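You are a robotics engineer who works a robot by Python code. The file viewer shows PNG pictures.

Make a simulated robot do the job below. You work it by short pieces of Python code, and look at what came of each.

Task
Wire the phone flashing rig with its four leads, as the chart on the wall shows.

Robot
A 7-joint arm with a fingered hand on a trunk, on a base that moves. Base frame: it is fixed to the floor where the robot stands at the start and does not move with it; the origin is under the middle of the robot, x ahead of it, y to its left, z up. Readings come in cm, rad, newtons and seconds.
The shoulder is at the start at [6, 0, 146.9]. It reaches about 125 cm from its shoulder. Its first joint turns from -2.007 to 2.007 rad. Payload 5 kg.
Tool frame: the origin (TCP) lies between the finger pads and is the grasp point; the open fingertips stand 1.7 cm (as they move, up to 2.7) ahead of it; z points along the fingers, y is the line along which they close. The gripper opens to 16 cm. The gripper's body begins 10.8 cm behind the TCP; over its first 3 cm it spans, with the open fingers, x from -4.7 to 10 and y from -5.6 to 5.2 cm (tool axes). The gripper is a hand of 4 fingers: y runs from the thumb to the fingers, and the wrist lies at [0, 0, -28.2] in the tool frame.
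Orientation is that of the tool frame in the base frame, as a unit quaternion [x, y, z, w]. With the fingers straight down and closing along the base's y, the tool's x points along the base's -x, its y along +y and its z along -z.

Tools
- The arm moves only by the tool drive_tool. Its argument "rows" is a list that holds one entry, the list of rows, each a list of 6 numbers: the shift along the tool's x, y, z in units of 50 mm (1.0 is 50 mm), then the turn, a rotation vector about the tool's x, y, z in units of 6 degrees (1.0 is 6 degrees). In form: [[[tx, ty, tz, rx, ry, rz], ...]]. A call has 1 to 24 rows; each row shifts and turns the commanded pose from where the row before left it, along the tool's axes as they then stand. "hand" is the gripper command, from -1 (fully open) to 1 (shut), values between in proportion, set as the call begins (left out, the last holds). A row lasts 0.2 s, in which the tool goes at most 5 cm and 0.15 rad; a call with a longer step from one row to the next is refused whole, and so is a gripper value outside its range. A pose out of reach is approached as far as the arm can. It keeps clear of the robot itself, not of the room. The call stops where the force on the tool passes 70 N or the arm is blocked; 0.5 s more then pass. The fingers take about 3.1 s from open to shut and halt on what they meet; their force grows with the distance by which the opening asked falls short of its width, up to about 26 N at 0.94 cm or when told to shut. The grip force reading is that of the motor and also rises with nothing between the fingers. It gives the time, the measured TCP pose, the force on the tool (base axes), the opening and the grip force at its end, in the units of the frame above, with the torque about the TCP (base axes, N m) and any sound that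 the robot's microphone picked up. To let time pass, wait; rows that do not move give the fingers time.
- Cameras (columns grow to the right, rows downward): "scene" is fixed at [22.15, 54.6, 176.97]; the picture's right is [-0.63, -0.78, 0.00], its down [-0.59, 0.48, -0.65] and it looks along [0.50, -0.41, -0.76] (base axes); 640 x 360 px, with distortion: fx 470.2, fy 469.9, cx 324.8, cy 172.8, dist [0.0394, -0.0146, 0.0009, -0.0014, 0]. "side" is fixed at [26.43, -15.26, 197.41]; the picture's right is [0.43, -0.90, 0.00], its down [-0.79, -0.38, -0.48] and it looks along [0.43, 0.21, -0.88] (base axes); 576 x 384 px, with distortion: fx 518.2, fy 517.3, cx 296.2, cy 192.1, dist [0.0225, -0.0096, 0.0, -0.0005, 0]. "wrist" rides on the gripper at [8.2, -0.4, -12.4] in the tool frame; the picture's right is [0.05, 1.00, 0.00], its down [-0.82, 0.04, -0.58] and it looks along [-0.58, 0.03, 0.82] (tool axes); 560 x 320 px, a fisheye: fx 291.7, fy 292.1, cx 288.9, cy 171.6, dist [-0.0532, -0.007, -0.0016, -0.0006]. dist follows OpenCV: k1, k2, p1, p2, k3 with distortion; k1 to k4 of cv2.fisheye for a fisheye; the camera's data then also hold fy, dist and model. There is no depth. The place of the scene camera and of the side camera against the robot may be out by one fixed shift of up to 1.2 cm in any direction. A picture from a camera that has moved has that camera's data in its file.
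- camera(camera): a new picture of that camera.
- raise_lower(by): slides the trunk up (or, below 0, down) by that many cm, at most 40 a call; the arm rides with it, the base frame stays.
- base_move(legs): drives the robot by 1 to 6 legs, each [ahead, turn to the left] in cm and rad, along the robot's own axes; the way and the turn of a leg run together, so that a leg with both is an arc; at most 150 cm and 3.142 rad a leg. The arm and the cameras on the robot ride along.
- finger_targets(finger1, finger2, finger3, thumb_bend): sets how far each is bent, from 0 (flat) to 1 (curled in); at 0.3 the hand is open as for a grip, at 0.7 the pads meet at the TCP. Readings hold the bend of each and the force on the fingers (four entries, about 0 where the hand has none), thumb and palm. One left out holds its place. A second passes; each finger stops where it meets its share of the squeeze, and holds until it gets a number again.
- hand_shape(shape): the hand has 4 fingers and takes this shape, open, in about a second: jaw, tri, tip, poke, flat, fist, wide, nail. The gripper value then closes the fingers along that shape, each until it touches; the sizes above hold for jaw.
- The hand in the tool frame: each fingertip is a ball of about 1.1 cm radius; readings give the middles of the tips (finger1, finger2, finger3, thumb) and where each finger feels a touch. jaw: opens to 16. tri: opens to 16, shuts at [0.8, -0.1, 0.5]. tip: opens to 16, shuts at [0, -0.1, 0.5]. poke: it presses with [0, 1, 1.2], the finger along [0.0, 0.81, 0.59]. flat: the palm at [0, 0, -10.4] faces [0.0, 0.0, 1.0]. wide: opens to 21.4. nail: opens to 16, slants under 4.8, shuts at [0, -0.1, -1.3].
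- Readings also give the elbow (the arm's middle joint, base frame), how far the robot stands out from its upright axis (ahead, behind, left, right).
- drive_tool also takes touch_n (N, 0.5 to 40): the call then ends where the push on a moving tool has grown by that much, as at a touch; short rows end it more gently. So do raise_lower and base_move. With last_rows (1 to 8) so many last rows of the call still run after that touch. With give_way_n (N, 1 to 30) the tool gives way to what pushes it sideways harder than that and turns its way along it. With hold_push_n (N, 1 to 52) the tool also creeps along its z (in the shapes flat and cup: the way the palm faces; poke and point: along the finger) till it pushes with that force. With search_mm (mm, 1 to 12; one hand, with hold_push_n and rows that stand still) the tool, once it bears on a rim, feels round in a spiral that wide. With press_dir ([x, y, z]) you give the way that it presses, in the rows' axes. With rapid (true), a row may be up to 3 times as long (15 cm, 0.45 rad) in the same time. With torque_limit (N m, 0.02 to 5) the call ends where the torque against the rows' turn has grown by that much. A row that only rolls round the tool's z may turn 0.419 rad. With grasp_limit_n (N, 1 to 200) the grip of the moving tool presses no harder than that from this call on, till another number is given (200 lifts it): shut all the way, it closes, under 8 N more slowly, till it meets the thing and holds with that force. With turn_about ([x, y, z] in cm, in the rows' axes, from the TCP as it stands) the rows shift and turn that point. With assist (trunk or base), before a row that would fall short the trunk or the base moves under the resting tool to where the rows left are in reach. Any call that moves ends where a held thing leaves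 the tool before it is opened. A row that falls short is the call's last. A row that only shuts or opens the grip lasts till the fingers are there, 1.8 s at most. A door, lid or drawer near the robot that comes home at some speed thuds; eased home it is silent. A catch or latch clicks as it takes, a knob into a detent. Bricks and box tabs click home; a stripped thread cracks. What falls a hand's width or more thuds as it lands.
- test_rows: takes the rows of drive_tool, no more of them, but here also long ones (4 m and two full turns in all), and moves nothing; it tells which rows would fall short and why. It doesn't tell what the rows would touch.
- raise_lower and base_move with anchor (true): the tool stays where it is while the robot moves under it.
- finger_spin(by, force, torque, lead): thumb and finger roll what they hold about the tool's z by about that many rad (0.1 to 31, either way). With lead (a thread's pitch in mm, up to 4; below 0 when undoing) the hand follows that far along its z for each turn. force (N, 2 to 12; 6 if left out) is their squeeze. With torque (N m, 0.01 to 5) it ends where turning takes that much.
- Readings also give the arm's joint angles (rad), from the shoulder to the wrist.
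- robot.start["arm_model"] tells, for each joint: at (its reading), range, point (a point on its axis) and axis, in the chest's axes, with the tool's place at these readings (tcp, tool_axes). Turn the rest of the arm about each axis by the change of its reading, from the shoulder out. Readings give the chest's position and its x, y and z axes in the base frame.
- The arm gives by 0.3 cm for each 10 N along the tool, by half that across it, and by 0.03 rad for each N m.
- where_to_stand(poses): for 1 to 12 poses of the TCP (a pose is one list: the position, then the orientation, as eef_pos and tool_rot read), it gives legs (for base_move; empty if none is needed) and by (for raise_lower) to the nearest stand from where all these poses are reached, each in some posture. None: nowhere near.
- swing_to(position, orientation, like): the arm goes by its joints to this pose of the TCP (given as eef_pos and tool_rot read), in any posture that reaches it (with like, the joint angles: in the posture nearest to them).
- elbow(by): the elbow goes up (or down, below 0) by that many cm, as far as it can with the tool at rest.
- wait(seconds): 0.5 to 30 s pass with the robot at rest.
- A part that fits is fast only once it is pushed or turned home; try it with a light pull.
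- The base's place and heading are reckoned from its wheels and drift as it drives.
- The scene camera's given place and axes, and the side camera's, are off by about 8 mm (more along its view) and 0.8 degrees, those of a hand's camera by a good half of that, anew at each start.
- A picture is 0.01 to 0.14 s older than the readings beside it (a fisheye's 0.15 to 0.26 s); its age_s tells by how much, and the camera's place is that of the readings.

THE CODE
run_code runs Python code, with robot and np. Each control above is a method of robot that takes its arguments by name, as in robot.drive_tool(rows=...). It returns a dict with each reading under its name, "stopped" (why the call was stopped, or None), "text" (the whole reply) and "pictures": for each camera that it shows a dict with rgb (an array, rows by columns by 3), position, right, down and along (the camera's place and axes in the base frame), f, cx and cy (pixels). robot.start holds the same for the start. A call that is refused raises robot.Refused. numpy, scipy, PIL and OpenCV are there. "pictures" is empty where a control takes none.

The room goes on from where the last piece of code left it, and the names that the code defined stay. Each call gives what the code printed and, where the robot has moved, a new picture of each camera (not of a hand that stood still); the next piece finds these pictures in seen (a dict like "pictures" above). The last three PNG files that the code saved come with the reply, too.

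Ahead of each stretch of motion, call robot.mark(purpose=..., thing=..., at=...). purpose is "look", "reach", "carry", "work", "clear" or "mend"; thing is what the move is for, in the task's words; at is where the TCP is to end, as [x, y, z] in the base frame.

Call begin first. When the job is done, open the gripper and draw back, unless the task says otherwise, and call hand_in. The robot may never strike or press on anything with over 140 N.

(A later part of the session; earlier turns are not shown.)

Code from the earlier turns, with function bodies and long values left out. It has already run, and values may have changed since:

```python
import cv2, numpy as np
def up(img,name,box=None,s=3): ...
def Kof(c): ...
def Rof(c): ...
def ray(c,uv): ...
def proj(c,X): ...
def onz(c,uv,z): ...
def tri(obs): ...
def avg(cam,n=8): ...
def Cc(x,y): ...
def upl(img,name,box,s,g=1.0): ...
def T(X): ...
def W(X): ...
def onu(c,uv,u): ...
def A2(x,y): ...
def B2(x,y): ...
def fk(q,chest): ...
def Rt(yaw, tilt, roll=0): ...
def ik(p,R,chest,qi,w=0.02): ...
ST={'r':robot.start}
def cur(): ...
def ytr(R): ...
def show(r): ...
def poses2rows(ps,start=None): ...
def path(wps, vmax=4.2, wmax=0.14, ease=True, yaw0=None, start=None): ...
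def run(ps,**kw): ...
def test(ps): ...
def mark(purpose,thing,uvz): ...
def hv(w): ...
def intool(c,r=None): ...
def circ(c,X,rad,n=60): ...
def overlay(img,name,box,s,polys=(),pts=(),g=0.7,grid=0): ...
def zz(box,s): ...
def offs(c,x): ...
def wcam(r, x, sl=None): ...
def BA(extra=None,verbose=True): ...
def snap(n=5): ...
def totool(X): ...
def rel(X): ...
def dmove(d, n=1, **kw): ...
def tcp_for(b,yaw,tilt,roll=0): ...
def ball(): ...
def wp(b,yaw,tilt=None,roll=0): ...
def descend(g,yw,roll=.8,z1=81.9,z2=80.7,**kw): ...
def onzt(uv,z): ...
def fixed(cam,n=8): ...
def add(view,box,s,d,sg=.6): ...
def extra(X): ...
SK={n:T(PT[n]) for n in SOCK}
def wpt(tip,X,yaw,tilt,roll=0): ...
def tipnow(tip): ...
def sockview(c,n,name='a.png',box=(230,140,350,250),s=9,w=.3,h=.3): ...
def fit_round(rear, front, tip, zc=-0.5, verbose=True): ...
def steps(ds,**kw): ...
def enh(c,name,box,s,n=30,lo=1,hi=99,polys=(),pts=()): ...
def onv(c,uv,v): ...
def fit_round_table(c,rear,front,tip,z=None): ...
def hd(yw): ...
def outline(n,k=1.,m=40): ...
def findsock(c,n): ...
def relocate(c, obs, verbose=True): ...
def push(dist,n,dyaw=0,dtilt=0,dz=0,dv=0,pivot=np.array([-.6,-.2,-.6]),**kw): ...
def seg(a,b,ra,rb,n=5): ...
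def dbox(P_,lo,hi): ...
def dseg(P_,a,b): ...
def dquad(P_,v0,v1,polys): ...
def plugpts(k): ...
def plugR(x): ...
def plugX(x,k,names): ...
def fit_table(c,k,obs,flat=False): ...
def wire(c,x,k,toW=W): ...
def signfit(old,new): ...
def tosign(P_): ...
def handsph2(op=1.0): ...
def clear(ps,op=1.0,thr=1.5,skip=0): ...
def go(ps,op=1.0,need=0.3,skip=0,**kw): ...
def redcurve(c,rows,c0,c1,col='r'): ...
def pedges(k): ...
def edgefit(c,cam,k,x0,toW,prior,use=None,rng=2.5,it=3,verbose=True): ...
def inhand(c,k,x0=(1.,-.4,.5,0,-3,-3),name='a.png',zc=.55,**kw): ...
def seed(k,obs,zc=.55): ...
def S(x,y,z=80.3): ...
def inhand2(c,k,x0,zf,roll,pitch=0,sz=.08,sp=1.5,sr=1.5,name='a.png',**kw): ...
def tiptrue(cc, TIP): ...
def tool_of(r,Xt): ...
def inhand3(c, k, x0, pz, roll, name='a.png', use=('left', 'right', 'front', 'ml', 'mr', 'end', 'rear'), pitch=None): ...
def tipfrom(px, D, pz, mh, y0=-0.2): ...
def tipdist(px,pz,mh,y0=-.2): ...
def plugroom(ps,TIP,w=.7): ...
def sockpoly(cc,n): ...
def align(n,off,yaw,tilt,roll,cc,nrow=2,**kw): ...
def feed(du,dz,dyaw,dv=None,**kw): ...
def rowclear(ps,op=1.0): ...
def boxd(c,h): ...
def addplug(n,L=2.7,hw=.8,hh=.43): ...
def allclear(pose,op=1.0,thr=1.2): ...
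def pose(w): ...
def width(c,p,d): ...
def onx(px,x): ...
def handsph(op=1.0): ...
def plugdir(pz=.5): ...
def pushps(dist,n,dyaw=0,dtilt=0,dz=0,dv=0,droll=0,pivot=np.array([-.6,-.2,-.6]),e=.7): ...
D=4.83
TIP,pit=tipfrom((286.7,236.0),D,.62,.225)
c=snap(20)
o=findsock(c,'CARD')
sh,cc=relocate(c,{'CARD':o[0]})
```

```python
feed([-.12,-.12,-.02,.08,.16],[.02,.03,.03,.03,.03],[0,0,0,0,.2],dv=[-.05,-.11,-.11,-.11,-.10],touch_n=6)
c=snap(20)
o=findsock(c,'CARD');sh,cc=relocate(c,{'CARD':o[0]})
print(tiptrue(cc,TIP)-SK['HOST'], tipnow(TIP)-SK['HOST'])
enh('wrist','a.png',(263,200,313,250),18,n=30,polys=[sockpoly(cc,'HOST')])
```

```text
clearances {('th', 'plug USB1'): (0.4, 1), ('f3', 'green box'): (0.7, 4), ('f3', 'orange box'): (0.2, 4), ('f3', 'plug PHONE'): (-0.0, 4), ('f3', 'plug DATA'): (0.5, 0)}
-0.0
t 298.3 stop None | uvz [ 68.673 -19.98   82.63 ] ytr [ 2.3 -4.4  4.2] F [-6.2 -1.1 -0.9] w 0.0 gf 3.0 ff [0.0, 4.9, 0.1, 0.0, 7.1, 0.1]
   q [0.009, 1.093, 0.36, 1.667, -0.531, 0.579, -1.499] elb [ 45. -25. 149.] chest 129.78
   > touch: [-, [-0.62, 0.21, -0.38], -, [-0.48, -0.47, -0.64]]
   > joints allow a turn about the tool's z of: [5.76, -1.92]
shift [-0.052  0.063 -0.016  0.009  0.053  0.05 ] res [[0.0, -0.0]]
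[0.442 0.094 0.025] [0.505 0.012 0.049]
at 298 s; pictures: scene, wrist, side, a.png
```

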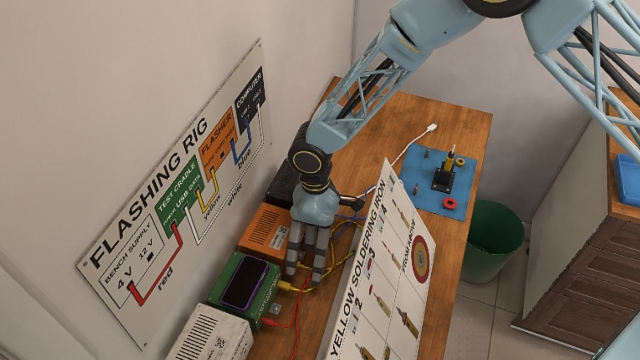

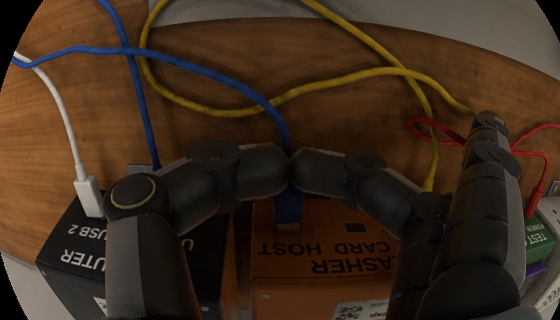

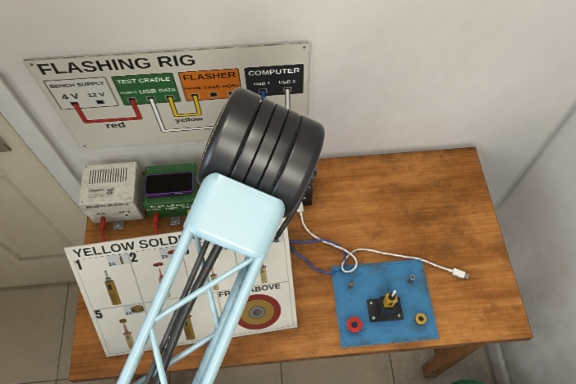

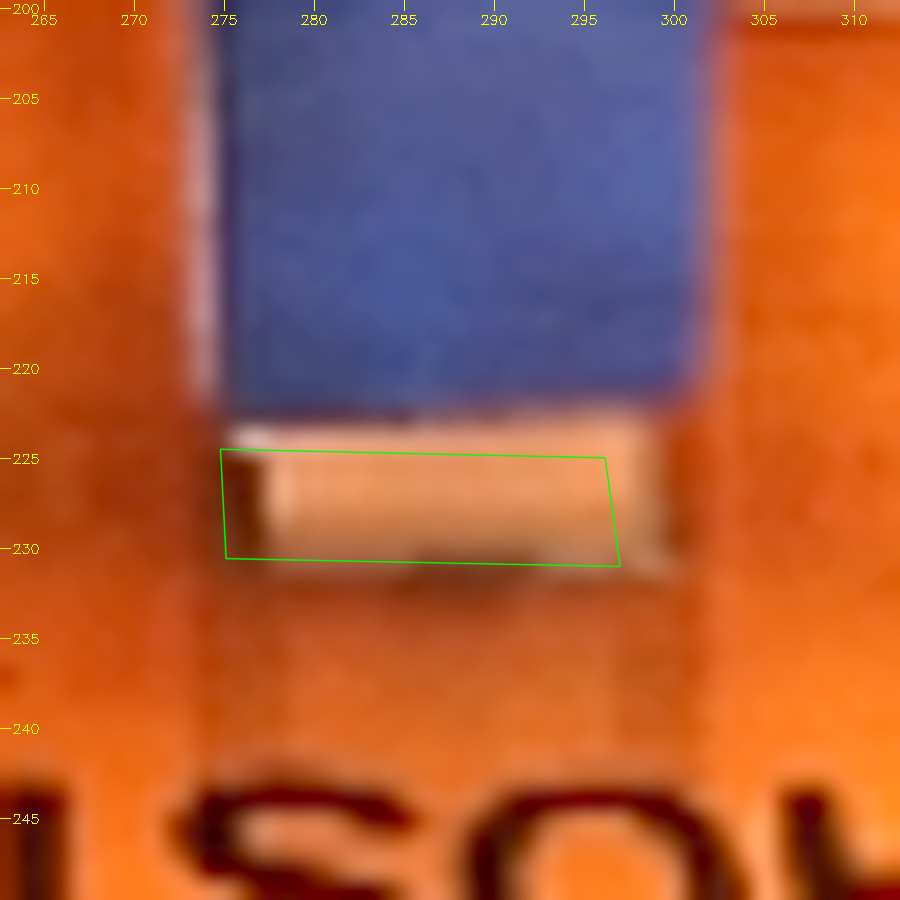

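```python
print(allclear(cur(),.3,1.0));print(ST['r']['bend'])
for dy,dt,dr in((3,3,0),(4,3,0),(4,4,0),(5,3,0)):
    ps=pushps(1.4,10,dy,dt,.0,.3,dr);print(dy,dt,dr,allclear(ps[4],.3,.8),allclear(ps[7],.3,.8))
```

```text
{('th', 'plug USB1'): 0.9, ('f3', 'green box'): 0.59, ('f3', 'orange box'): 0.14, ('f3', 'plug PHONE'): 0.12, ('f3', 'plug DATA'): 0.54}
[0.11, 0.75, 0.16, 0.85]
3 3 0 {('th', 'plug USB1'): 0.62, ('f3', 'green box'): 0.27, ('f3', 'orange box'): -0.16, ('f3', 'plug PHONE'): 0.32, ('f3', 'plug DATA'): 0.47} {('th', 'plug USB1'): 0.59, ('f3', 'green box'): -0.0, ('f3', 'orange box'): -0.42, ('f3', 'plug PHONE'): 0.42, ('f3', 'plug DATA'): 0.43}
4 3 0 {('th', 'plug USB1'): 0.6, ('f3', 'green box'): 0.38, ('f3', 'orange box'): -0.06, ('f3', 'plug PHONE'): 0.33, ('f3', 'plug DATA'): 0.46} {('th', 'plug USB1'): 0.59, ('f3', 'green box'): 0.15, ('f3', 'orange box'): -0.29, ('f3', 'plug PHONE'): 0.44, ('f3', 'plug DATA'): 0.42}
4 4 0 {('th', 'plug USB1'): 0.6, ('f3', 'green box'): 0.4, ('f3', 'orange box'): -0.03, ('f3', 'plug PHONE'): 0.35, ('f3', 'plug DATA'): 0.48} {('th', 'plug USB1'): 0.58, ('f3', 'green box'): 0.18, ('f3', 'orange box'): -0.24, ('f3', 'plug PHONE'): 0.46, ('f3', 'plug DATA'): 0.45}
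5 3 0 {('th', 'plug USB1'): 0.59, ('f3', 'green box'): 0.5, ('f3', 'orange box'): 0.03, ('f3', 'plug PHONE'): 0.34, ('f3', 'plug DATA'): 0.45} {('th', 'plug USB1'): 0.59, ('f3', 'green box'): 0.32, ('f3', 'orange box'): -0.16, ('f3', 'plug PHONE'): 0.45, ('f3', 'plug DATA'): 0.41}
at 298 s; pictures: none, as the robot has not moved
```

```python
r=run(pushps(1.4,10,6,5,0,.3,-1),touch_n=11)
print(tipnow(TIP)-SK['HOST'],ball(),r['bend'])
enh('wrist','a.png',(255,170,325,250),12,n=20)
```

```text
t 300.8 stop stopped in row 10: the force on the tool changed by as much as was asked; the commanded pose now lies on the row's line, as far along as the tool got | uvz [ 69.192 -19.985  82.65 ] ytr [ 7.4 -0.2  3.2] F [-3.6 -1.7  0.6] w 0.0 gf 3.2 ff [0.0, 4.3, 0.0, 0.1, 7.7, 0.0]
   q [0.009, 1.075, 0.353, 1.71, -0.583, 0.483, -1.532] elb [ 45. -25. 150.] chest 129.78
   > touch: [-, [-0.45, 0.01, -0.46], -, [-0.87, -0.8, -0.81]]
   > joints allow a turn about the tool's z of: [5.934, -1.92]
   > heard: snap
   > stopped in row 10: the force on the tool changed by as much as was asked; the commanded pose now lies on the row's line, as far along as the tool got
[0.925 0.418 0.42 ] [ 69.22  -20.156  83.942] [0.11, 0.75, 0.16, 0.85]
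at 301 s; pictures: scene, wrist, side, a.png
```

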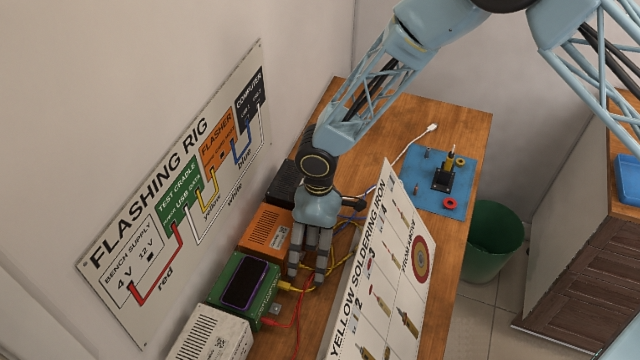

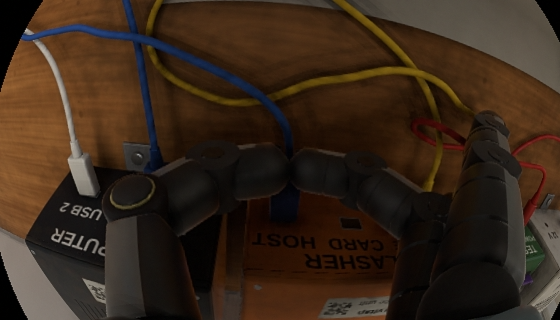

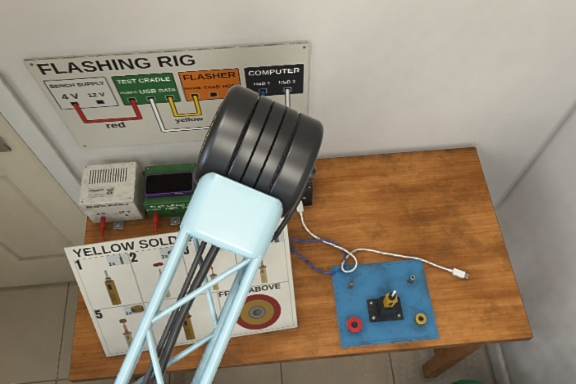

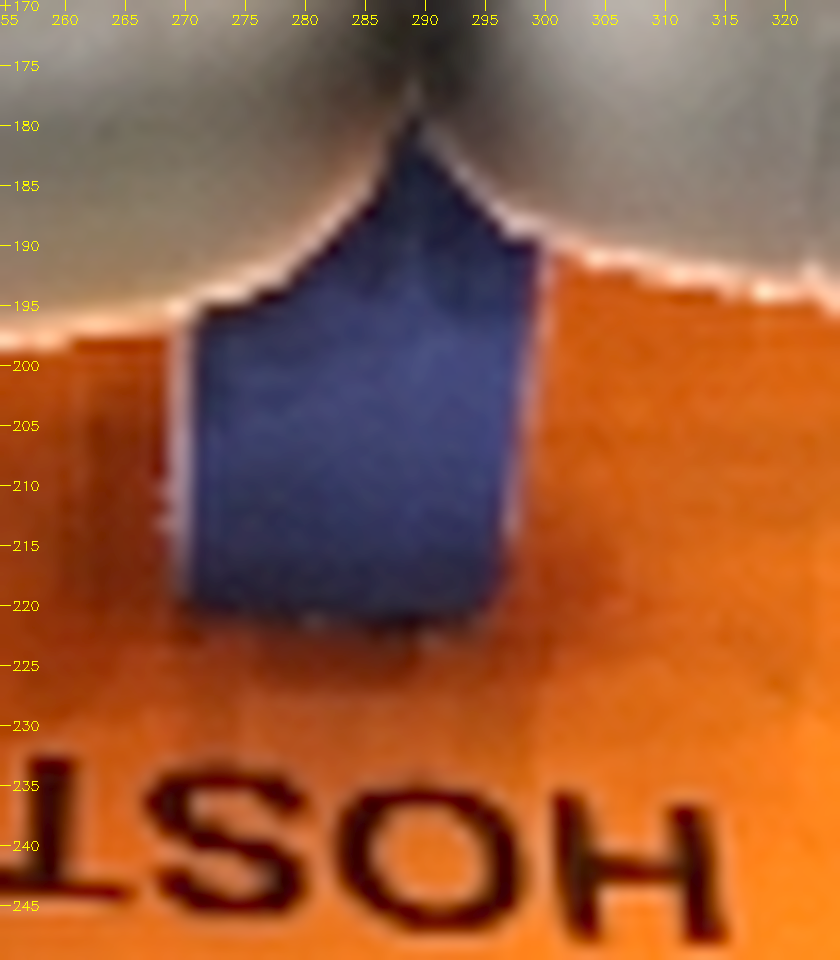

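```python
mark('work','light pull on the blue plug in HOST',ball()+[-.6,0,-1.3])
r=steps([[-.2,0,0],[-.15,0,0],[-.15,0,0],[-.12,0,0],[0,0,0],[0,0,0]])
print(ball())
enh('wrist','a.png',(255,170,325,250),12,n=20)
s=fixed('side',30)
overlay(s['rgb'],'b.png',(435,255,480,290),20,grid=5)
overlay(s['rgb'],'c.png',(280,200,400,300),9,grid=10)
```

```text
t 302.2 stop None | uvz [ 68.746 -19.895  82.71 ] ytr [7.9 0.2 3.4] F [ 3.5 -0.2  0.5] w 0.0 gf 3.0 ff [0.0, 1.5, 0.1, 0.0, 2.1, 0.0]
   q [0.014, 1.068, 0.353, 1.73, -0.59, 0.466, -1.536] elb [ 45. -26. 151.] chest 129.78
   > mean force: [1.8, 0.72, -0.19]
   > touch: [-, [-0.5, -0.03, -0.35], -, [-0.49, -0.47, -0.51]]
   > joints allow a turn about the tool's z of: [5.934, -1.92]
[ 68.765 -20.072  84.002]
at 302 s; pictures: scene, wrist, side, a.png, b.png, c.png
```

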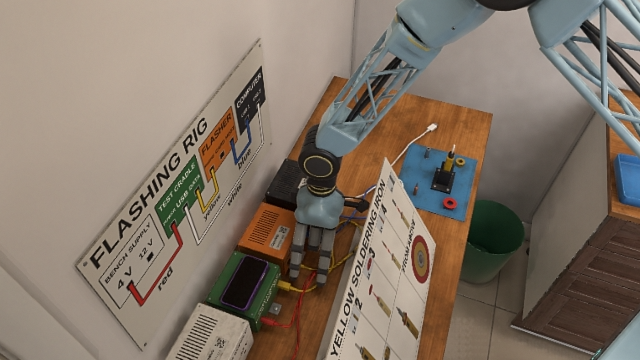

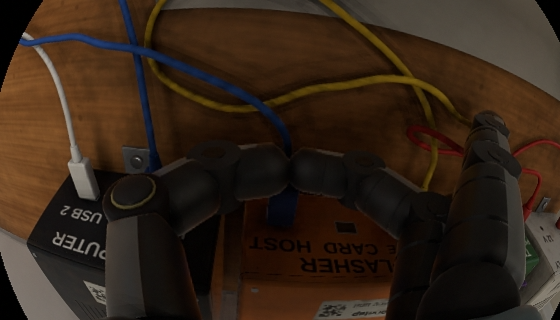

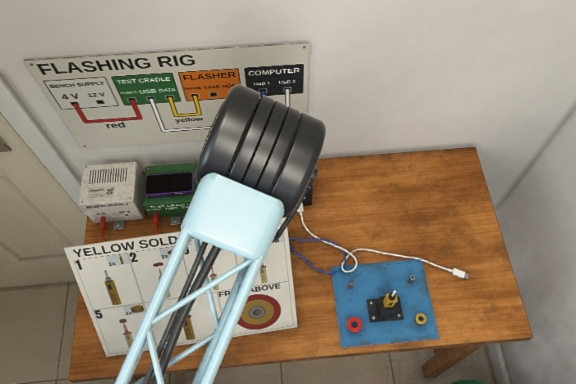

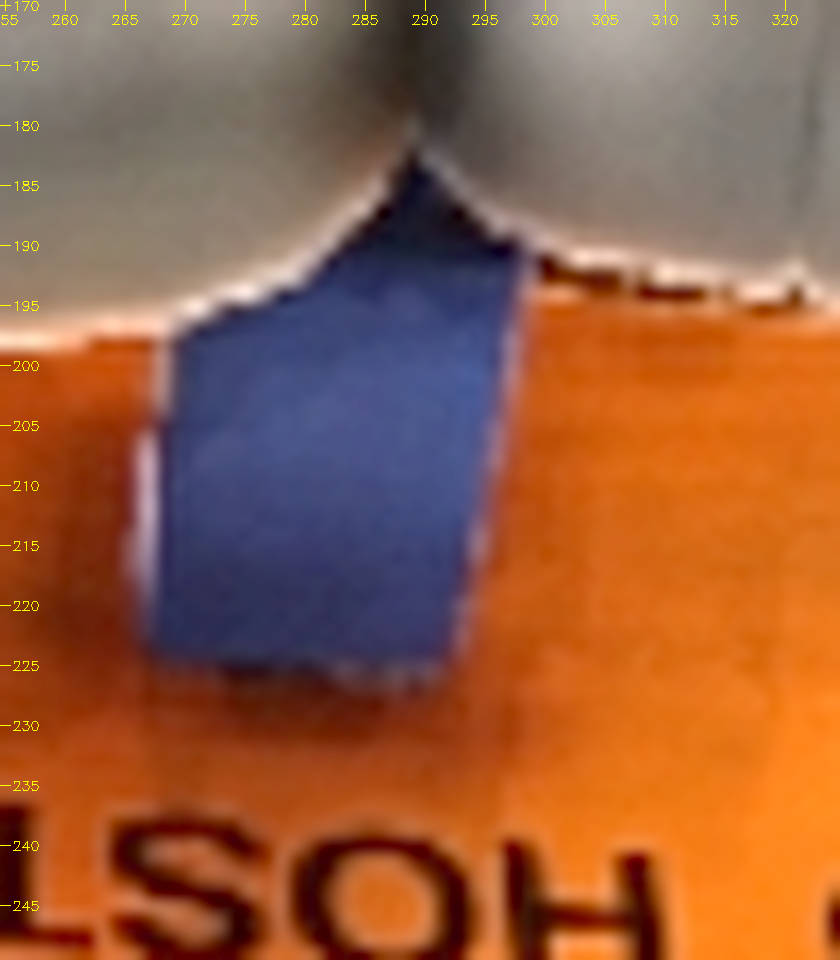

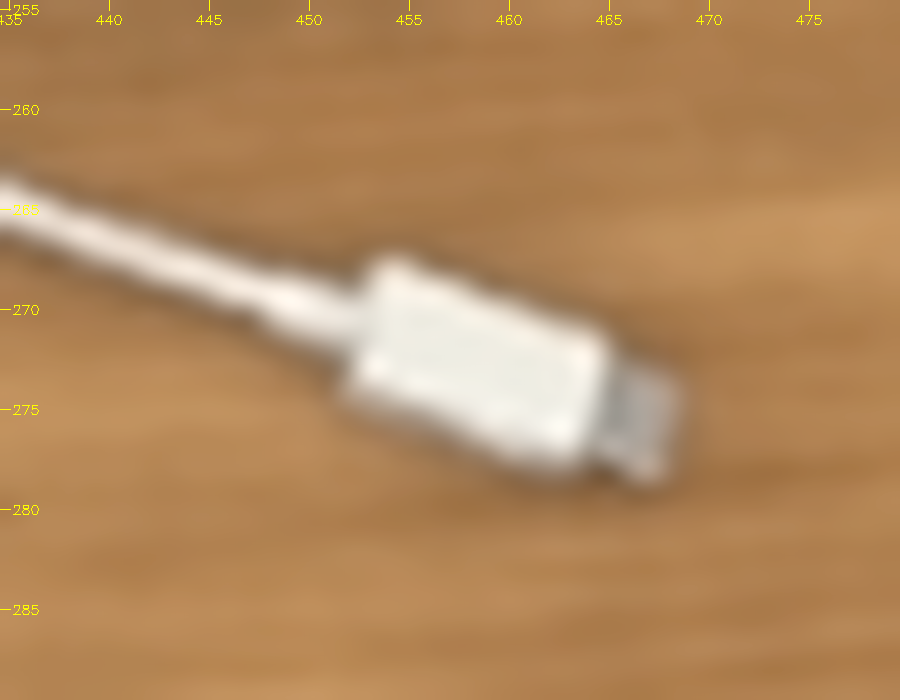

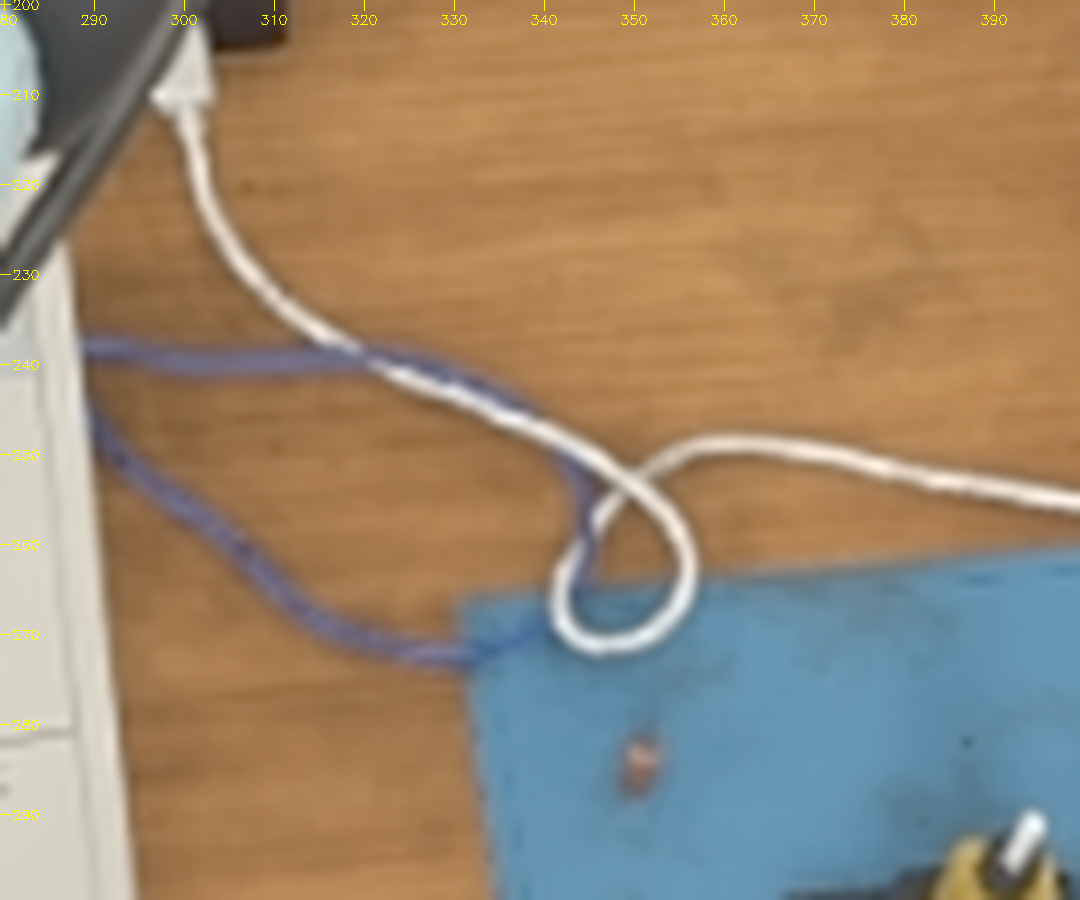

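```python
addplug('HOST');addplug('PHONE',2.7,.69,.575);addplug('DATA',2.7,.69,.575)
A_=T(onz(s,(453.2,270.6),80.85));B_=T(onz(s,(464,274.4),80.85));hd_=np.arctan2(*(B_-A_)[1::-1]);print(A_,B_,np.degrees(hd_))
pin=A_[:2]-1.05*np.array([np.cos(hd_),np.sin(hd_)]);print(pin);YW=np.degrees(hd_)+3
b=ball()
wps=[wp(b+[-.2,0,3.2],7,0,3),wp((69,-24,92),4,0,2),wp((69.3,-38,93),-12,0,1),wp((66,-55,92.5),-55,0,0),wp((58,-65.5,90),YW+12,0,0),wp((*pin,86.0),YW,0,0)]
ps=path(wps,vmax=4.2,wmax=.135)
print(len(ps));clear(ps,1.5,thr=3);test(ps+[pose(wp((*pin,81.5),YW,0,0))])
print(allclear(cur(),1.4,1),allclear(pose(wp((*pin,81.5),YW,0,0)),1.2,4))
```

```text
[ 53.12  -67.574  80.85 ] [ 51.999 -69.894  80.85 ] -115.7821484460123
[ 53.576 -66.628]
20
clearances {('f2', 'plug HOST'): (1.5, 0), ('th', 'orange box'): (2.9, 0), ('th', 'black box'): (1.9, 0), ('th', 'plug USB1'): (0.6, 0), ('th', 'plug HOST'): (1.6, 0), ('f3', 'green box'): (1.7, 0), ('f3', 'orange box'): (1.4, 0), ('f3', 'plug PHONE'): (1.0, 0), ('f3', 'plug DATA'): (1.0, 0), ('cam', 'rib2'): (2.5, 0), ('cam', 'sign'): (1.0, 3), ('f3', 'black box'): (2.3, 7), ('f1', 'black box'): (2.5, 8)}
21 rows
every row is in reach
fingertips at the last pose, as now bent (base frame): [[90.8, -25.6, 80.7], [80.9, -30.0, 81.5], [91.4, -31.5, 80.7], [78.8, -30.3, 81.7]]
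{('th', 'plug USB1'): 0.2, ('f3', 'plug PHONE'): 0.65, ('f3', 'plug DATA'): 0.44} {('f2', 'table'): 0.5, ('th', 'table'): 0.43, ('f1', 'table'): -0.53, ('f3', 'table'): -0.5}
at 302 s; pictures: scene, wrist, side
```

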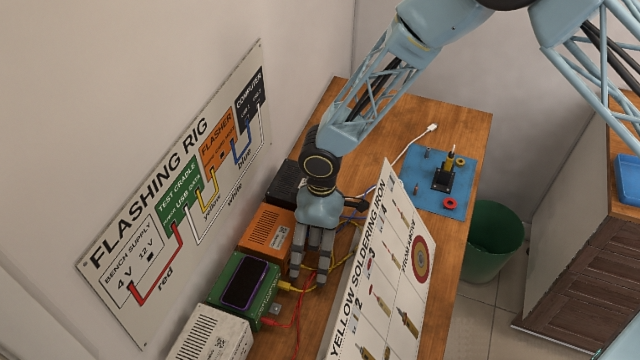

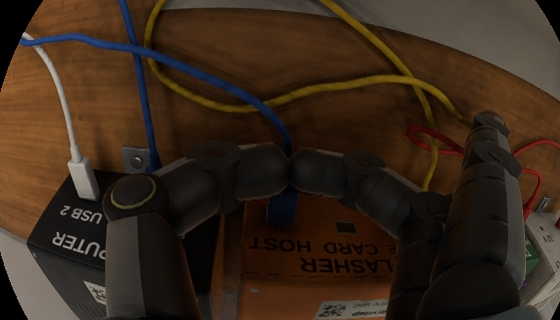

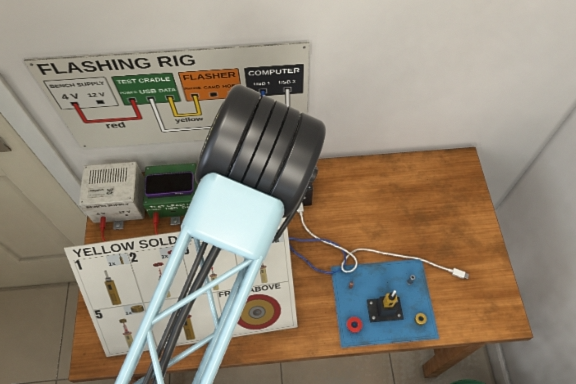

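```python
wps=[wp(b+[0,0,3.2],7,-1,3),wp((69.4,-21,90.6),6,-2,3),wp((71,-27,92.8),2,-1,2),wp((70.5,-39,93),-12,0,1),wp((66,-55,92.5),-55,0,0),wp((58,-65,90),YW+12,0,0),wp((*pin,86.0),YW,0,0)]
ps=path(wps,vmax=4.2,wmax=.135)
m=clear(ps,1.3,thr=3,skip=1)
if m>.9:
    mark('clear','blue lead plug in HOST',ball()+[0,0,2])
    r=show(robot.drive_tool(rows=[[[0]*6]],hand=hv(1.25)));print(r['bend'])
    mark('reach','other white lead plug',wps[-1])
    ps=path(wps,vmax=4.2,wmax=.135);go(ps,1.3,skip=1)
    c=snap(20);overlay(c['rgb'],'c.png',(0,0,560,320),2,grid=50)
    overlay(c['rgb'],'a.png',(262,115,317,195),12,grid=5,g=.8)
```

```text
clearances {('th', 'orange box'): (2.7, 1), ('th', 'black box'): (2.1, 1), ('th', 'plug USB1'): (3.0, 1), ('f3', 'green box'): (1.4, 1), ('f3', 'orange box'): (1.3, 1), ('f3', 'plug PHONE'): (2.5, 1), ('f3', 'plug DATA'): (2.8, 1), ('cam', 'sign'): (2.6, 3), ('f3', 'black box'): (2.4, 8), ('f1', 'black box'): (2.4, 9)}
t 303.3 stop None | uvz [ 68.577 -19.807  82.57 ] ytr [7.7 0.4 3.3] F [-0.5 -0.1  0.1] w 1.27 gf 0.0 ff [0.0, 0.0, 0.1, 0.1, 0.0, 0.0]
   q [0.014, 1.068, 0.351, 1.731, -0.59, 0.464, -1.536] elb [ 45. -26. 151.] chest 129.78
   > mean force: [0.63, 0.3, 0.02]
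   > joints allow a turn about the tool's z of: [5.934, -1.92]
[0.02, 0.72, 0.01, 0.58]
clearances {('f3', 'green box'): (1.4, 1)}
t 308.0 stop None | uvz [ 54.06  -66.592  84.8  ] ytr [-112.3   -0.2    0.1] F [-0.3  0.2  0.1] w 1.32 gf 0.0 ff [0.0, 0.0, 0.0, 0.1, 0.0, 0.0]
   q [0.386, 1.161, 0.003, 1.29, 0.002, 0.693, -0.529] elb [ 34. -41. 146.] chest 129.79
   > joints allow a turn about the tool's z of: [4.189, -2.967]
at 308 s; pictures: scene, wrist, side, c.png, a.png
```

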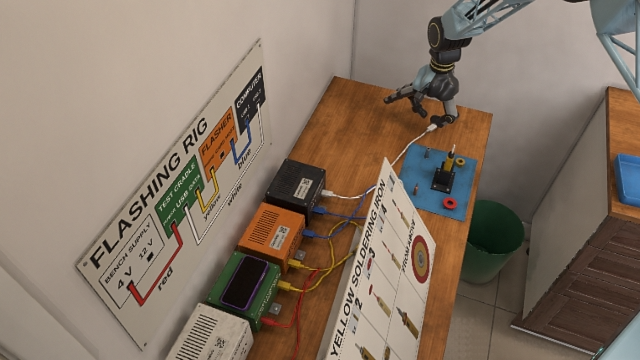

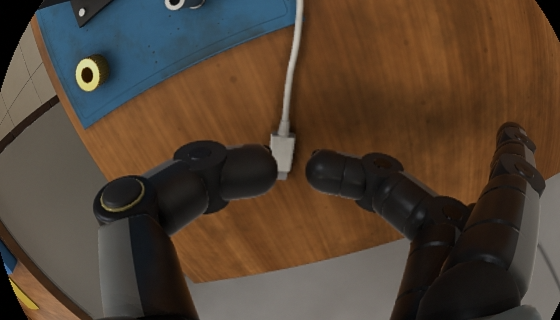

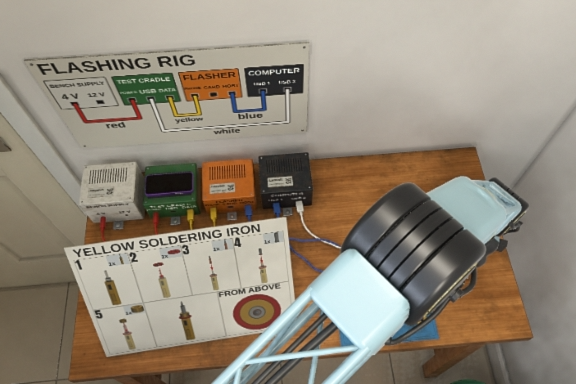

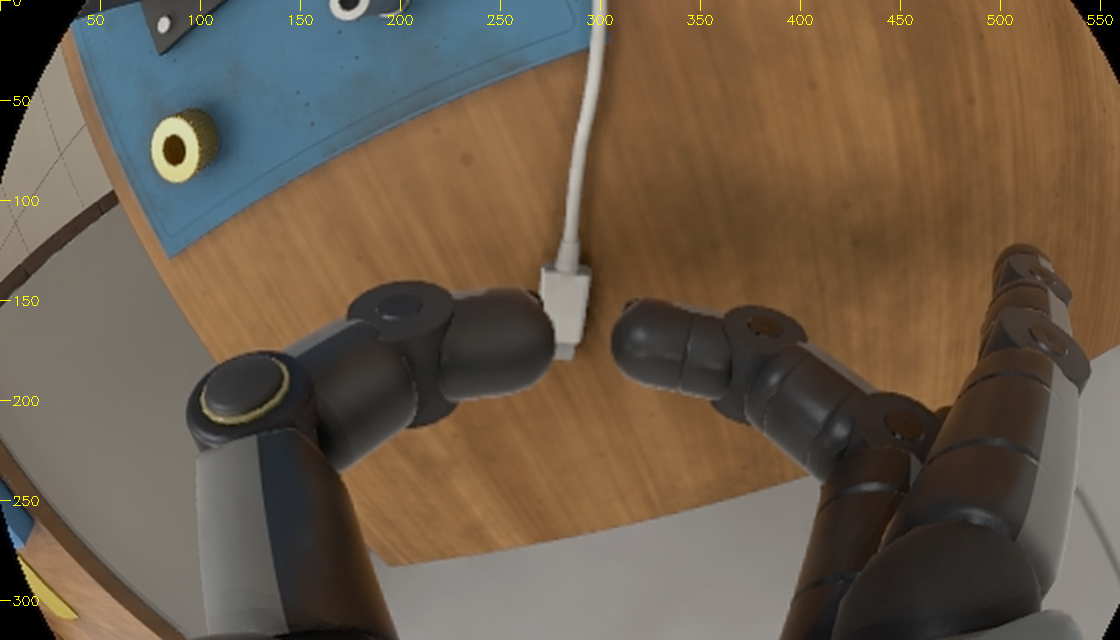

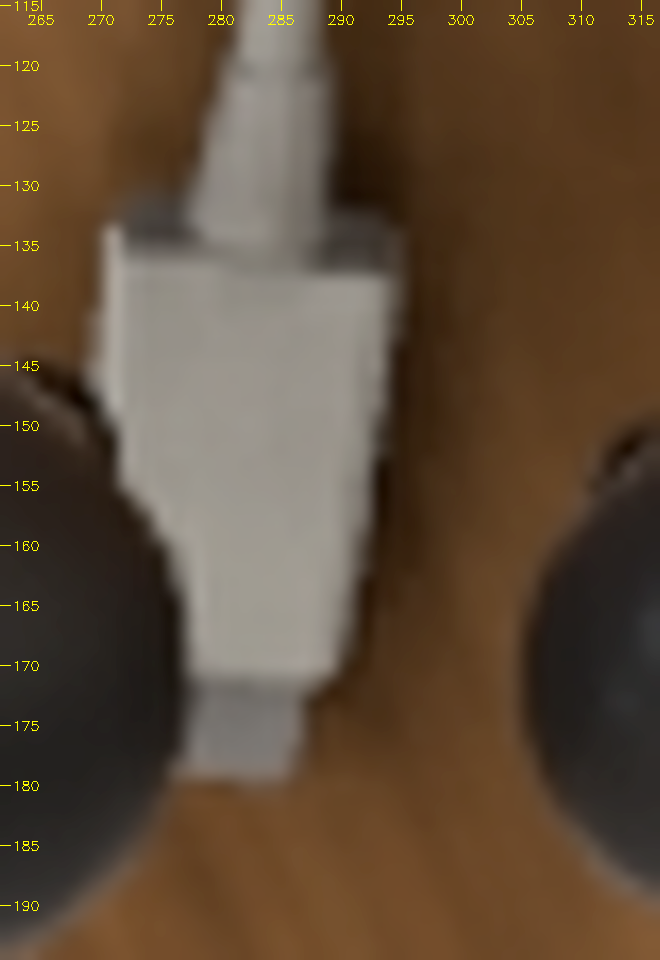

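```python
ob={'rl':(294.9,137.3),'rr':(270.6,136),'fl':(290.2,171.5),'fr':(268,170.3),'tl':(286.2,180)}
x=fit_table(c,'usb',ob)
x=fit_table(c,'usb',ob,flat=True)
overlay(c['rgb'],'b.png',(262,115,317,195),12,wire(c,x,'usb'),grid=5,g=.8)
h=np.array([np.cos(np.radians(x[3])),np.sin(np.radians(x[3]))])
pin=x[:2]-1.07*h;print('pinch',pin,ball())
YW=x[3]+3
assert abs(YW+113)<6 and np.linalg.norm(pin-ball()[:2])<1.2
mark('reach','other white lead plug',(*pin,80.2))
p1=path([wp((*pin,84.3),YW,0,0),wp((*pin,82.1),YW,0,0)],vmax=1.0,wmax=.05)
p2=path([wp((*pin,81.55),YW,0,0)],vmax=.21,ease=False,start=p1[-1])
r=go(p1+p2,1.2,touch_n=2.5,hand=hv(1.15))
print(ball(),r['bend'])
c=snap(15)
overlay(c['rgb'],'a.png',(245,130,335,240),9,grid=10,g=.7)
```

```text
rear [ 53.277 -67.303  80.538] yaw,pitch,roll [-115.5   -0.8   -5.2] rms 0.36
rear [ 53.271 -67.371  80.41 ] yaw,pitch,roll [-115.1   -0.1   -0.1] rms 0.53
pinch [ 53.726 -66.403] [ 53.963 -66.559  86.1  ]
clearances {}
t 311.0 stop None | uvz [ 53.817 -66.669  80.33 ] ytr [-112.2    0.1   -0.2] F [ 0.8 -0.4 -0.3] w 1.24 gf 0.0 ff [0.1, 0.0, 0.1, 0.1, 0.0, 0.0]
   q [0.38, 1.234, -0.003, 1.248, -0.003, 0.661, -0.524] elb [ 35. -42. 142.] chest 129.78
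   > joints allow a turn about the tool's z of: [4.189, -2.967]
[ 53.729 -66.63   81.63 ] [0.02, 0.72, 0.01, 0.58]
at 311 s; pictures: scene, wrist, side, b.png, a.png
```

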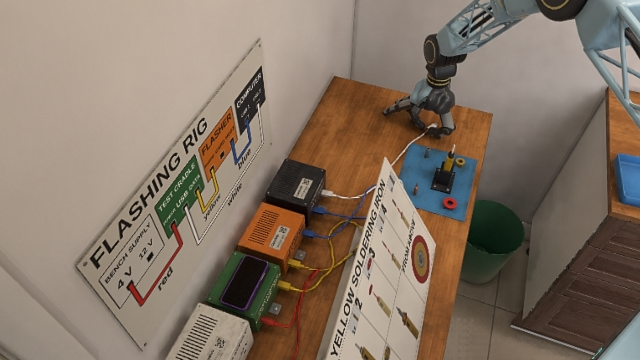

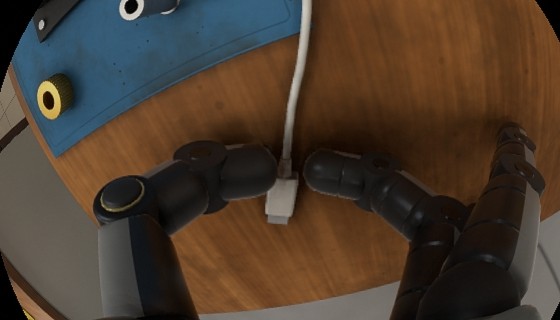

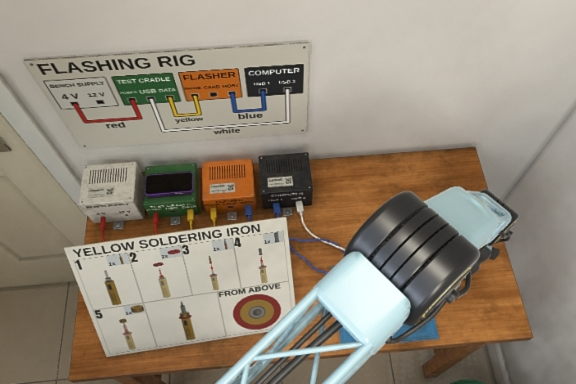

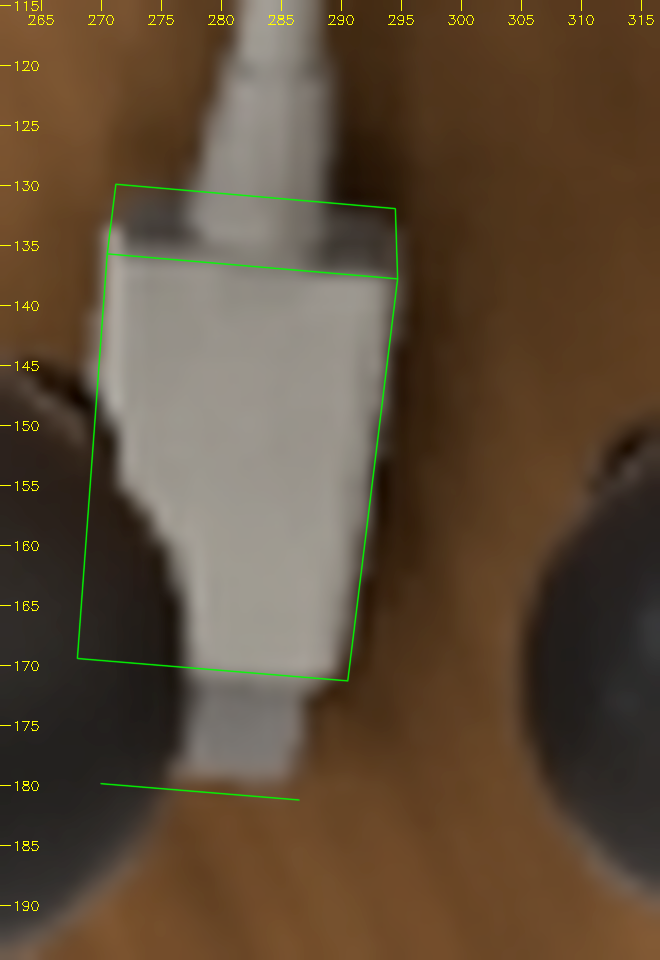

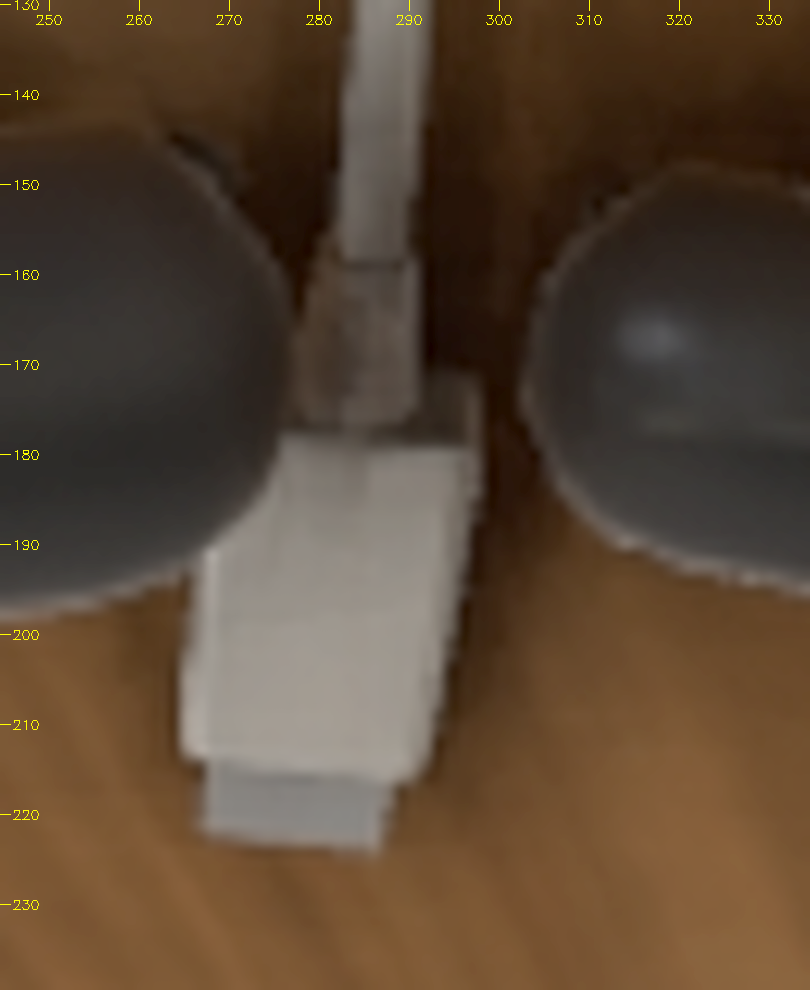

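```python
r=show(robot.drive_tool(rows=[[[0,-.15/5,.05/5,0,0,0],[0]*6,[0]*6,[0]*6]],hand=1,grasp_limit_n=5))
print(ball(),r['bend'])
c=snap(15)
overlay(c['rgb'],'a.png',(245,130,335,240),9,grid=10,g=.7)
```

```text
t 312.2 stop None | uvz [ 53.675 -66.655  80.09 ] ytr [-112.2    0.1   -0.2] F [0.6 0.4 0. ] w 0.02 gf 4.9 ff [0.0, 3.5, 0.2, 0.0, 3.6, 0.1]
   q [0.38, 1.232, -0.003, 1.253, -0.005, 0.658, -0.524] elb [ 35. -42. 142.] chest 129.78
   > mean force: [-0.27, 0.06, 0.28]
   > touch: [-, [-0.66, 0.22, -0.46], -, [-0.53, -0.47, -0.44]]
   > joints allow a turn about the tool's z of: [4.189, -2.967]
[ 53.587 -66.615  81.39 ] [0.07, 0.75, 0.07, 0.86]
at 312 s; pictures: scene, wrist, side, a.png
```

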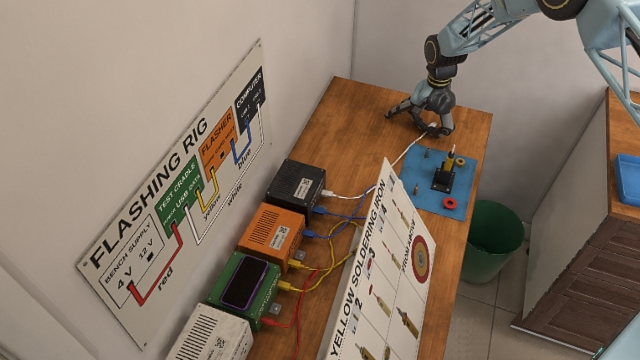

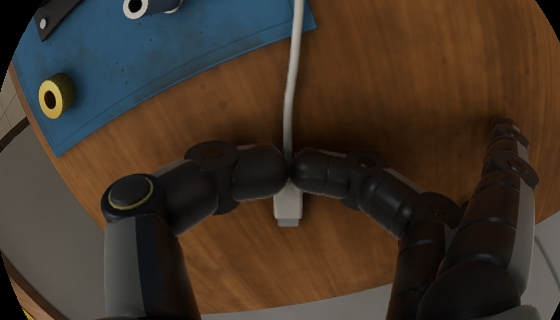

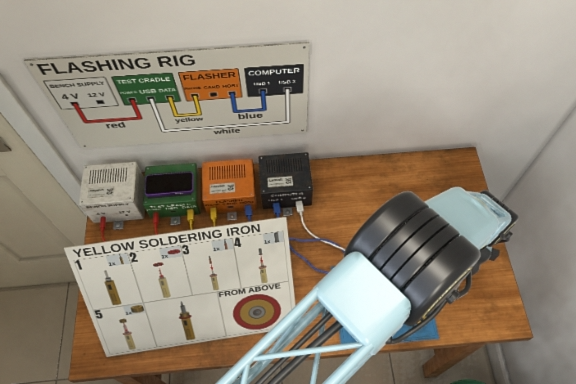

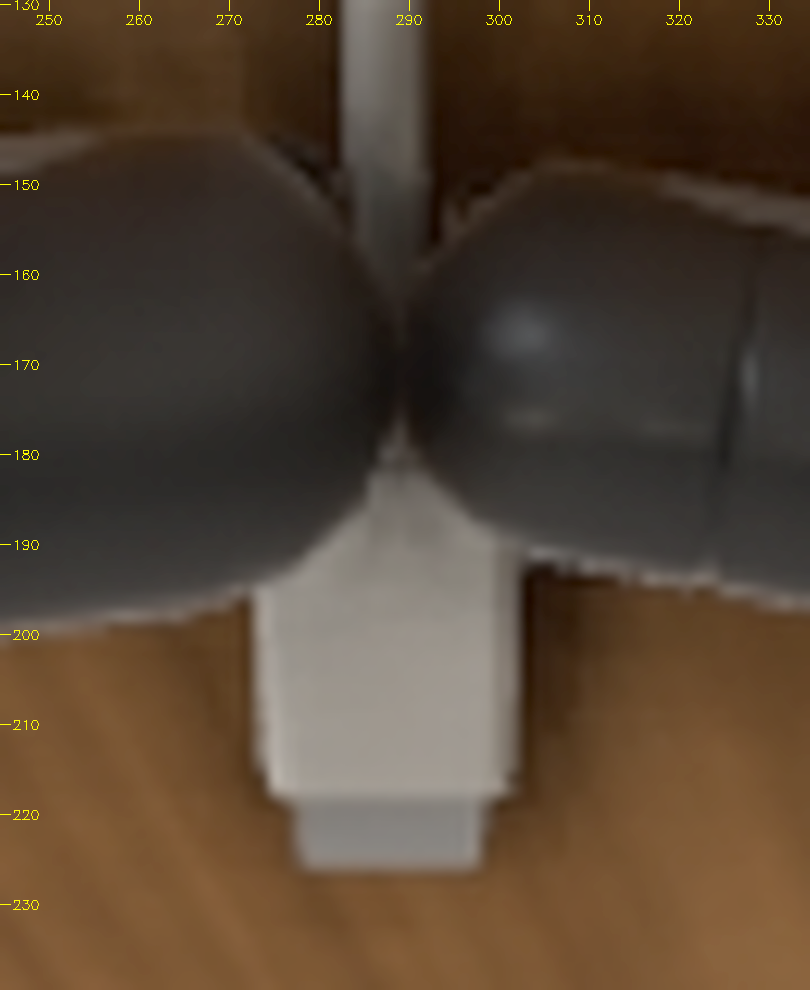

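```python
b=ball()
wps=[wp(b+[.1,0,2.6],-112,0,0),wp((56.5,-67.3,87),-105,0,0),wp((63,-66.5,90),-88,0,0),wp((70,-62,93),-60,0,0),wp((74.7,-53,96),-27,0,0),wp((76.3,-42,98),-5,0,0)]
mark('carry','white lead plug to USB',wps[-1])
ps=path(wps,vmax=2.8,wmax=.11);print(len(ps),clear(ps,1.0,thr=3))
r=go(ps,need=1.0);print(r['bend'])
sc=fixed('scene');c=snap();s=fixed('side')
overlay(sc['rgb'],'b.png',(280,60,500,260),4,grid=20)
overlay(c['rgb'],'c.png',(0,0,560,320),2,grid=50)
overlay(s['rgb'],'a.png',(260,150,490,350),4,grid=20)
```

```text
clearances {('f3', 'wall'): (2.3, 12)}
20 2.3
clearances {}
t 316.9 stop None | uvz [ 76.286 -41.897  96.75 ] ytr [-5.4 -0.1  0. ] F [-0.7 -0.5 -1.3] w 0.01 gf 5.1 ff [0.0, 4.3, 0.0, 0.0, 4.0, 0.0]
   q [0.185, 1.037, 0.379, 1.318, -0.429, 0.869, -1.709] elb [ 40. -31. 152.] chest 129.78
   > touch: [-, [-0.47, 0.24, -0.51], -, [-0.55, -0.39, -0.55]]
   > joints allow a turn about the tool's z of: [5.585, -1.571]
[0.23, 0.75, 0.23, 0.86]
at 317 s; pictures: scene, wrist, side, b.png, c.png, a.png
```

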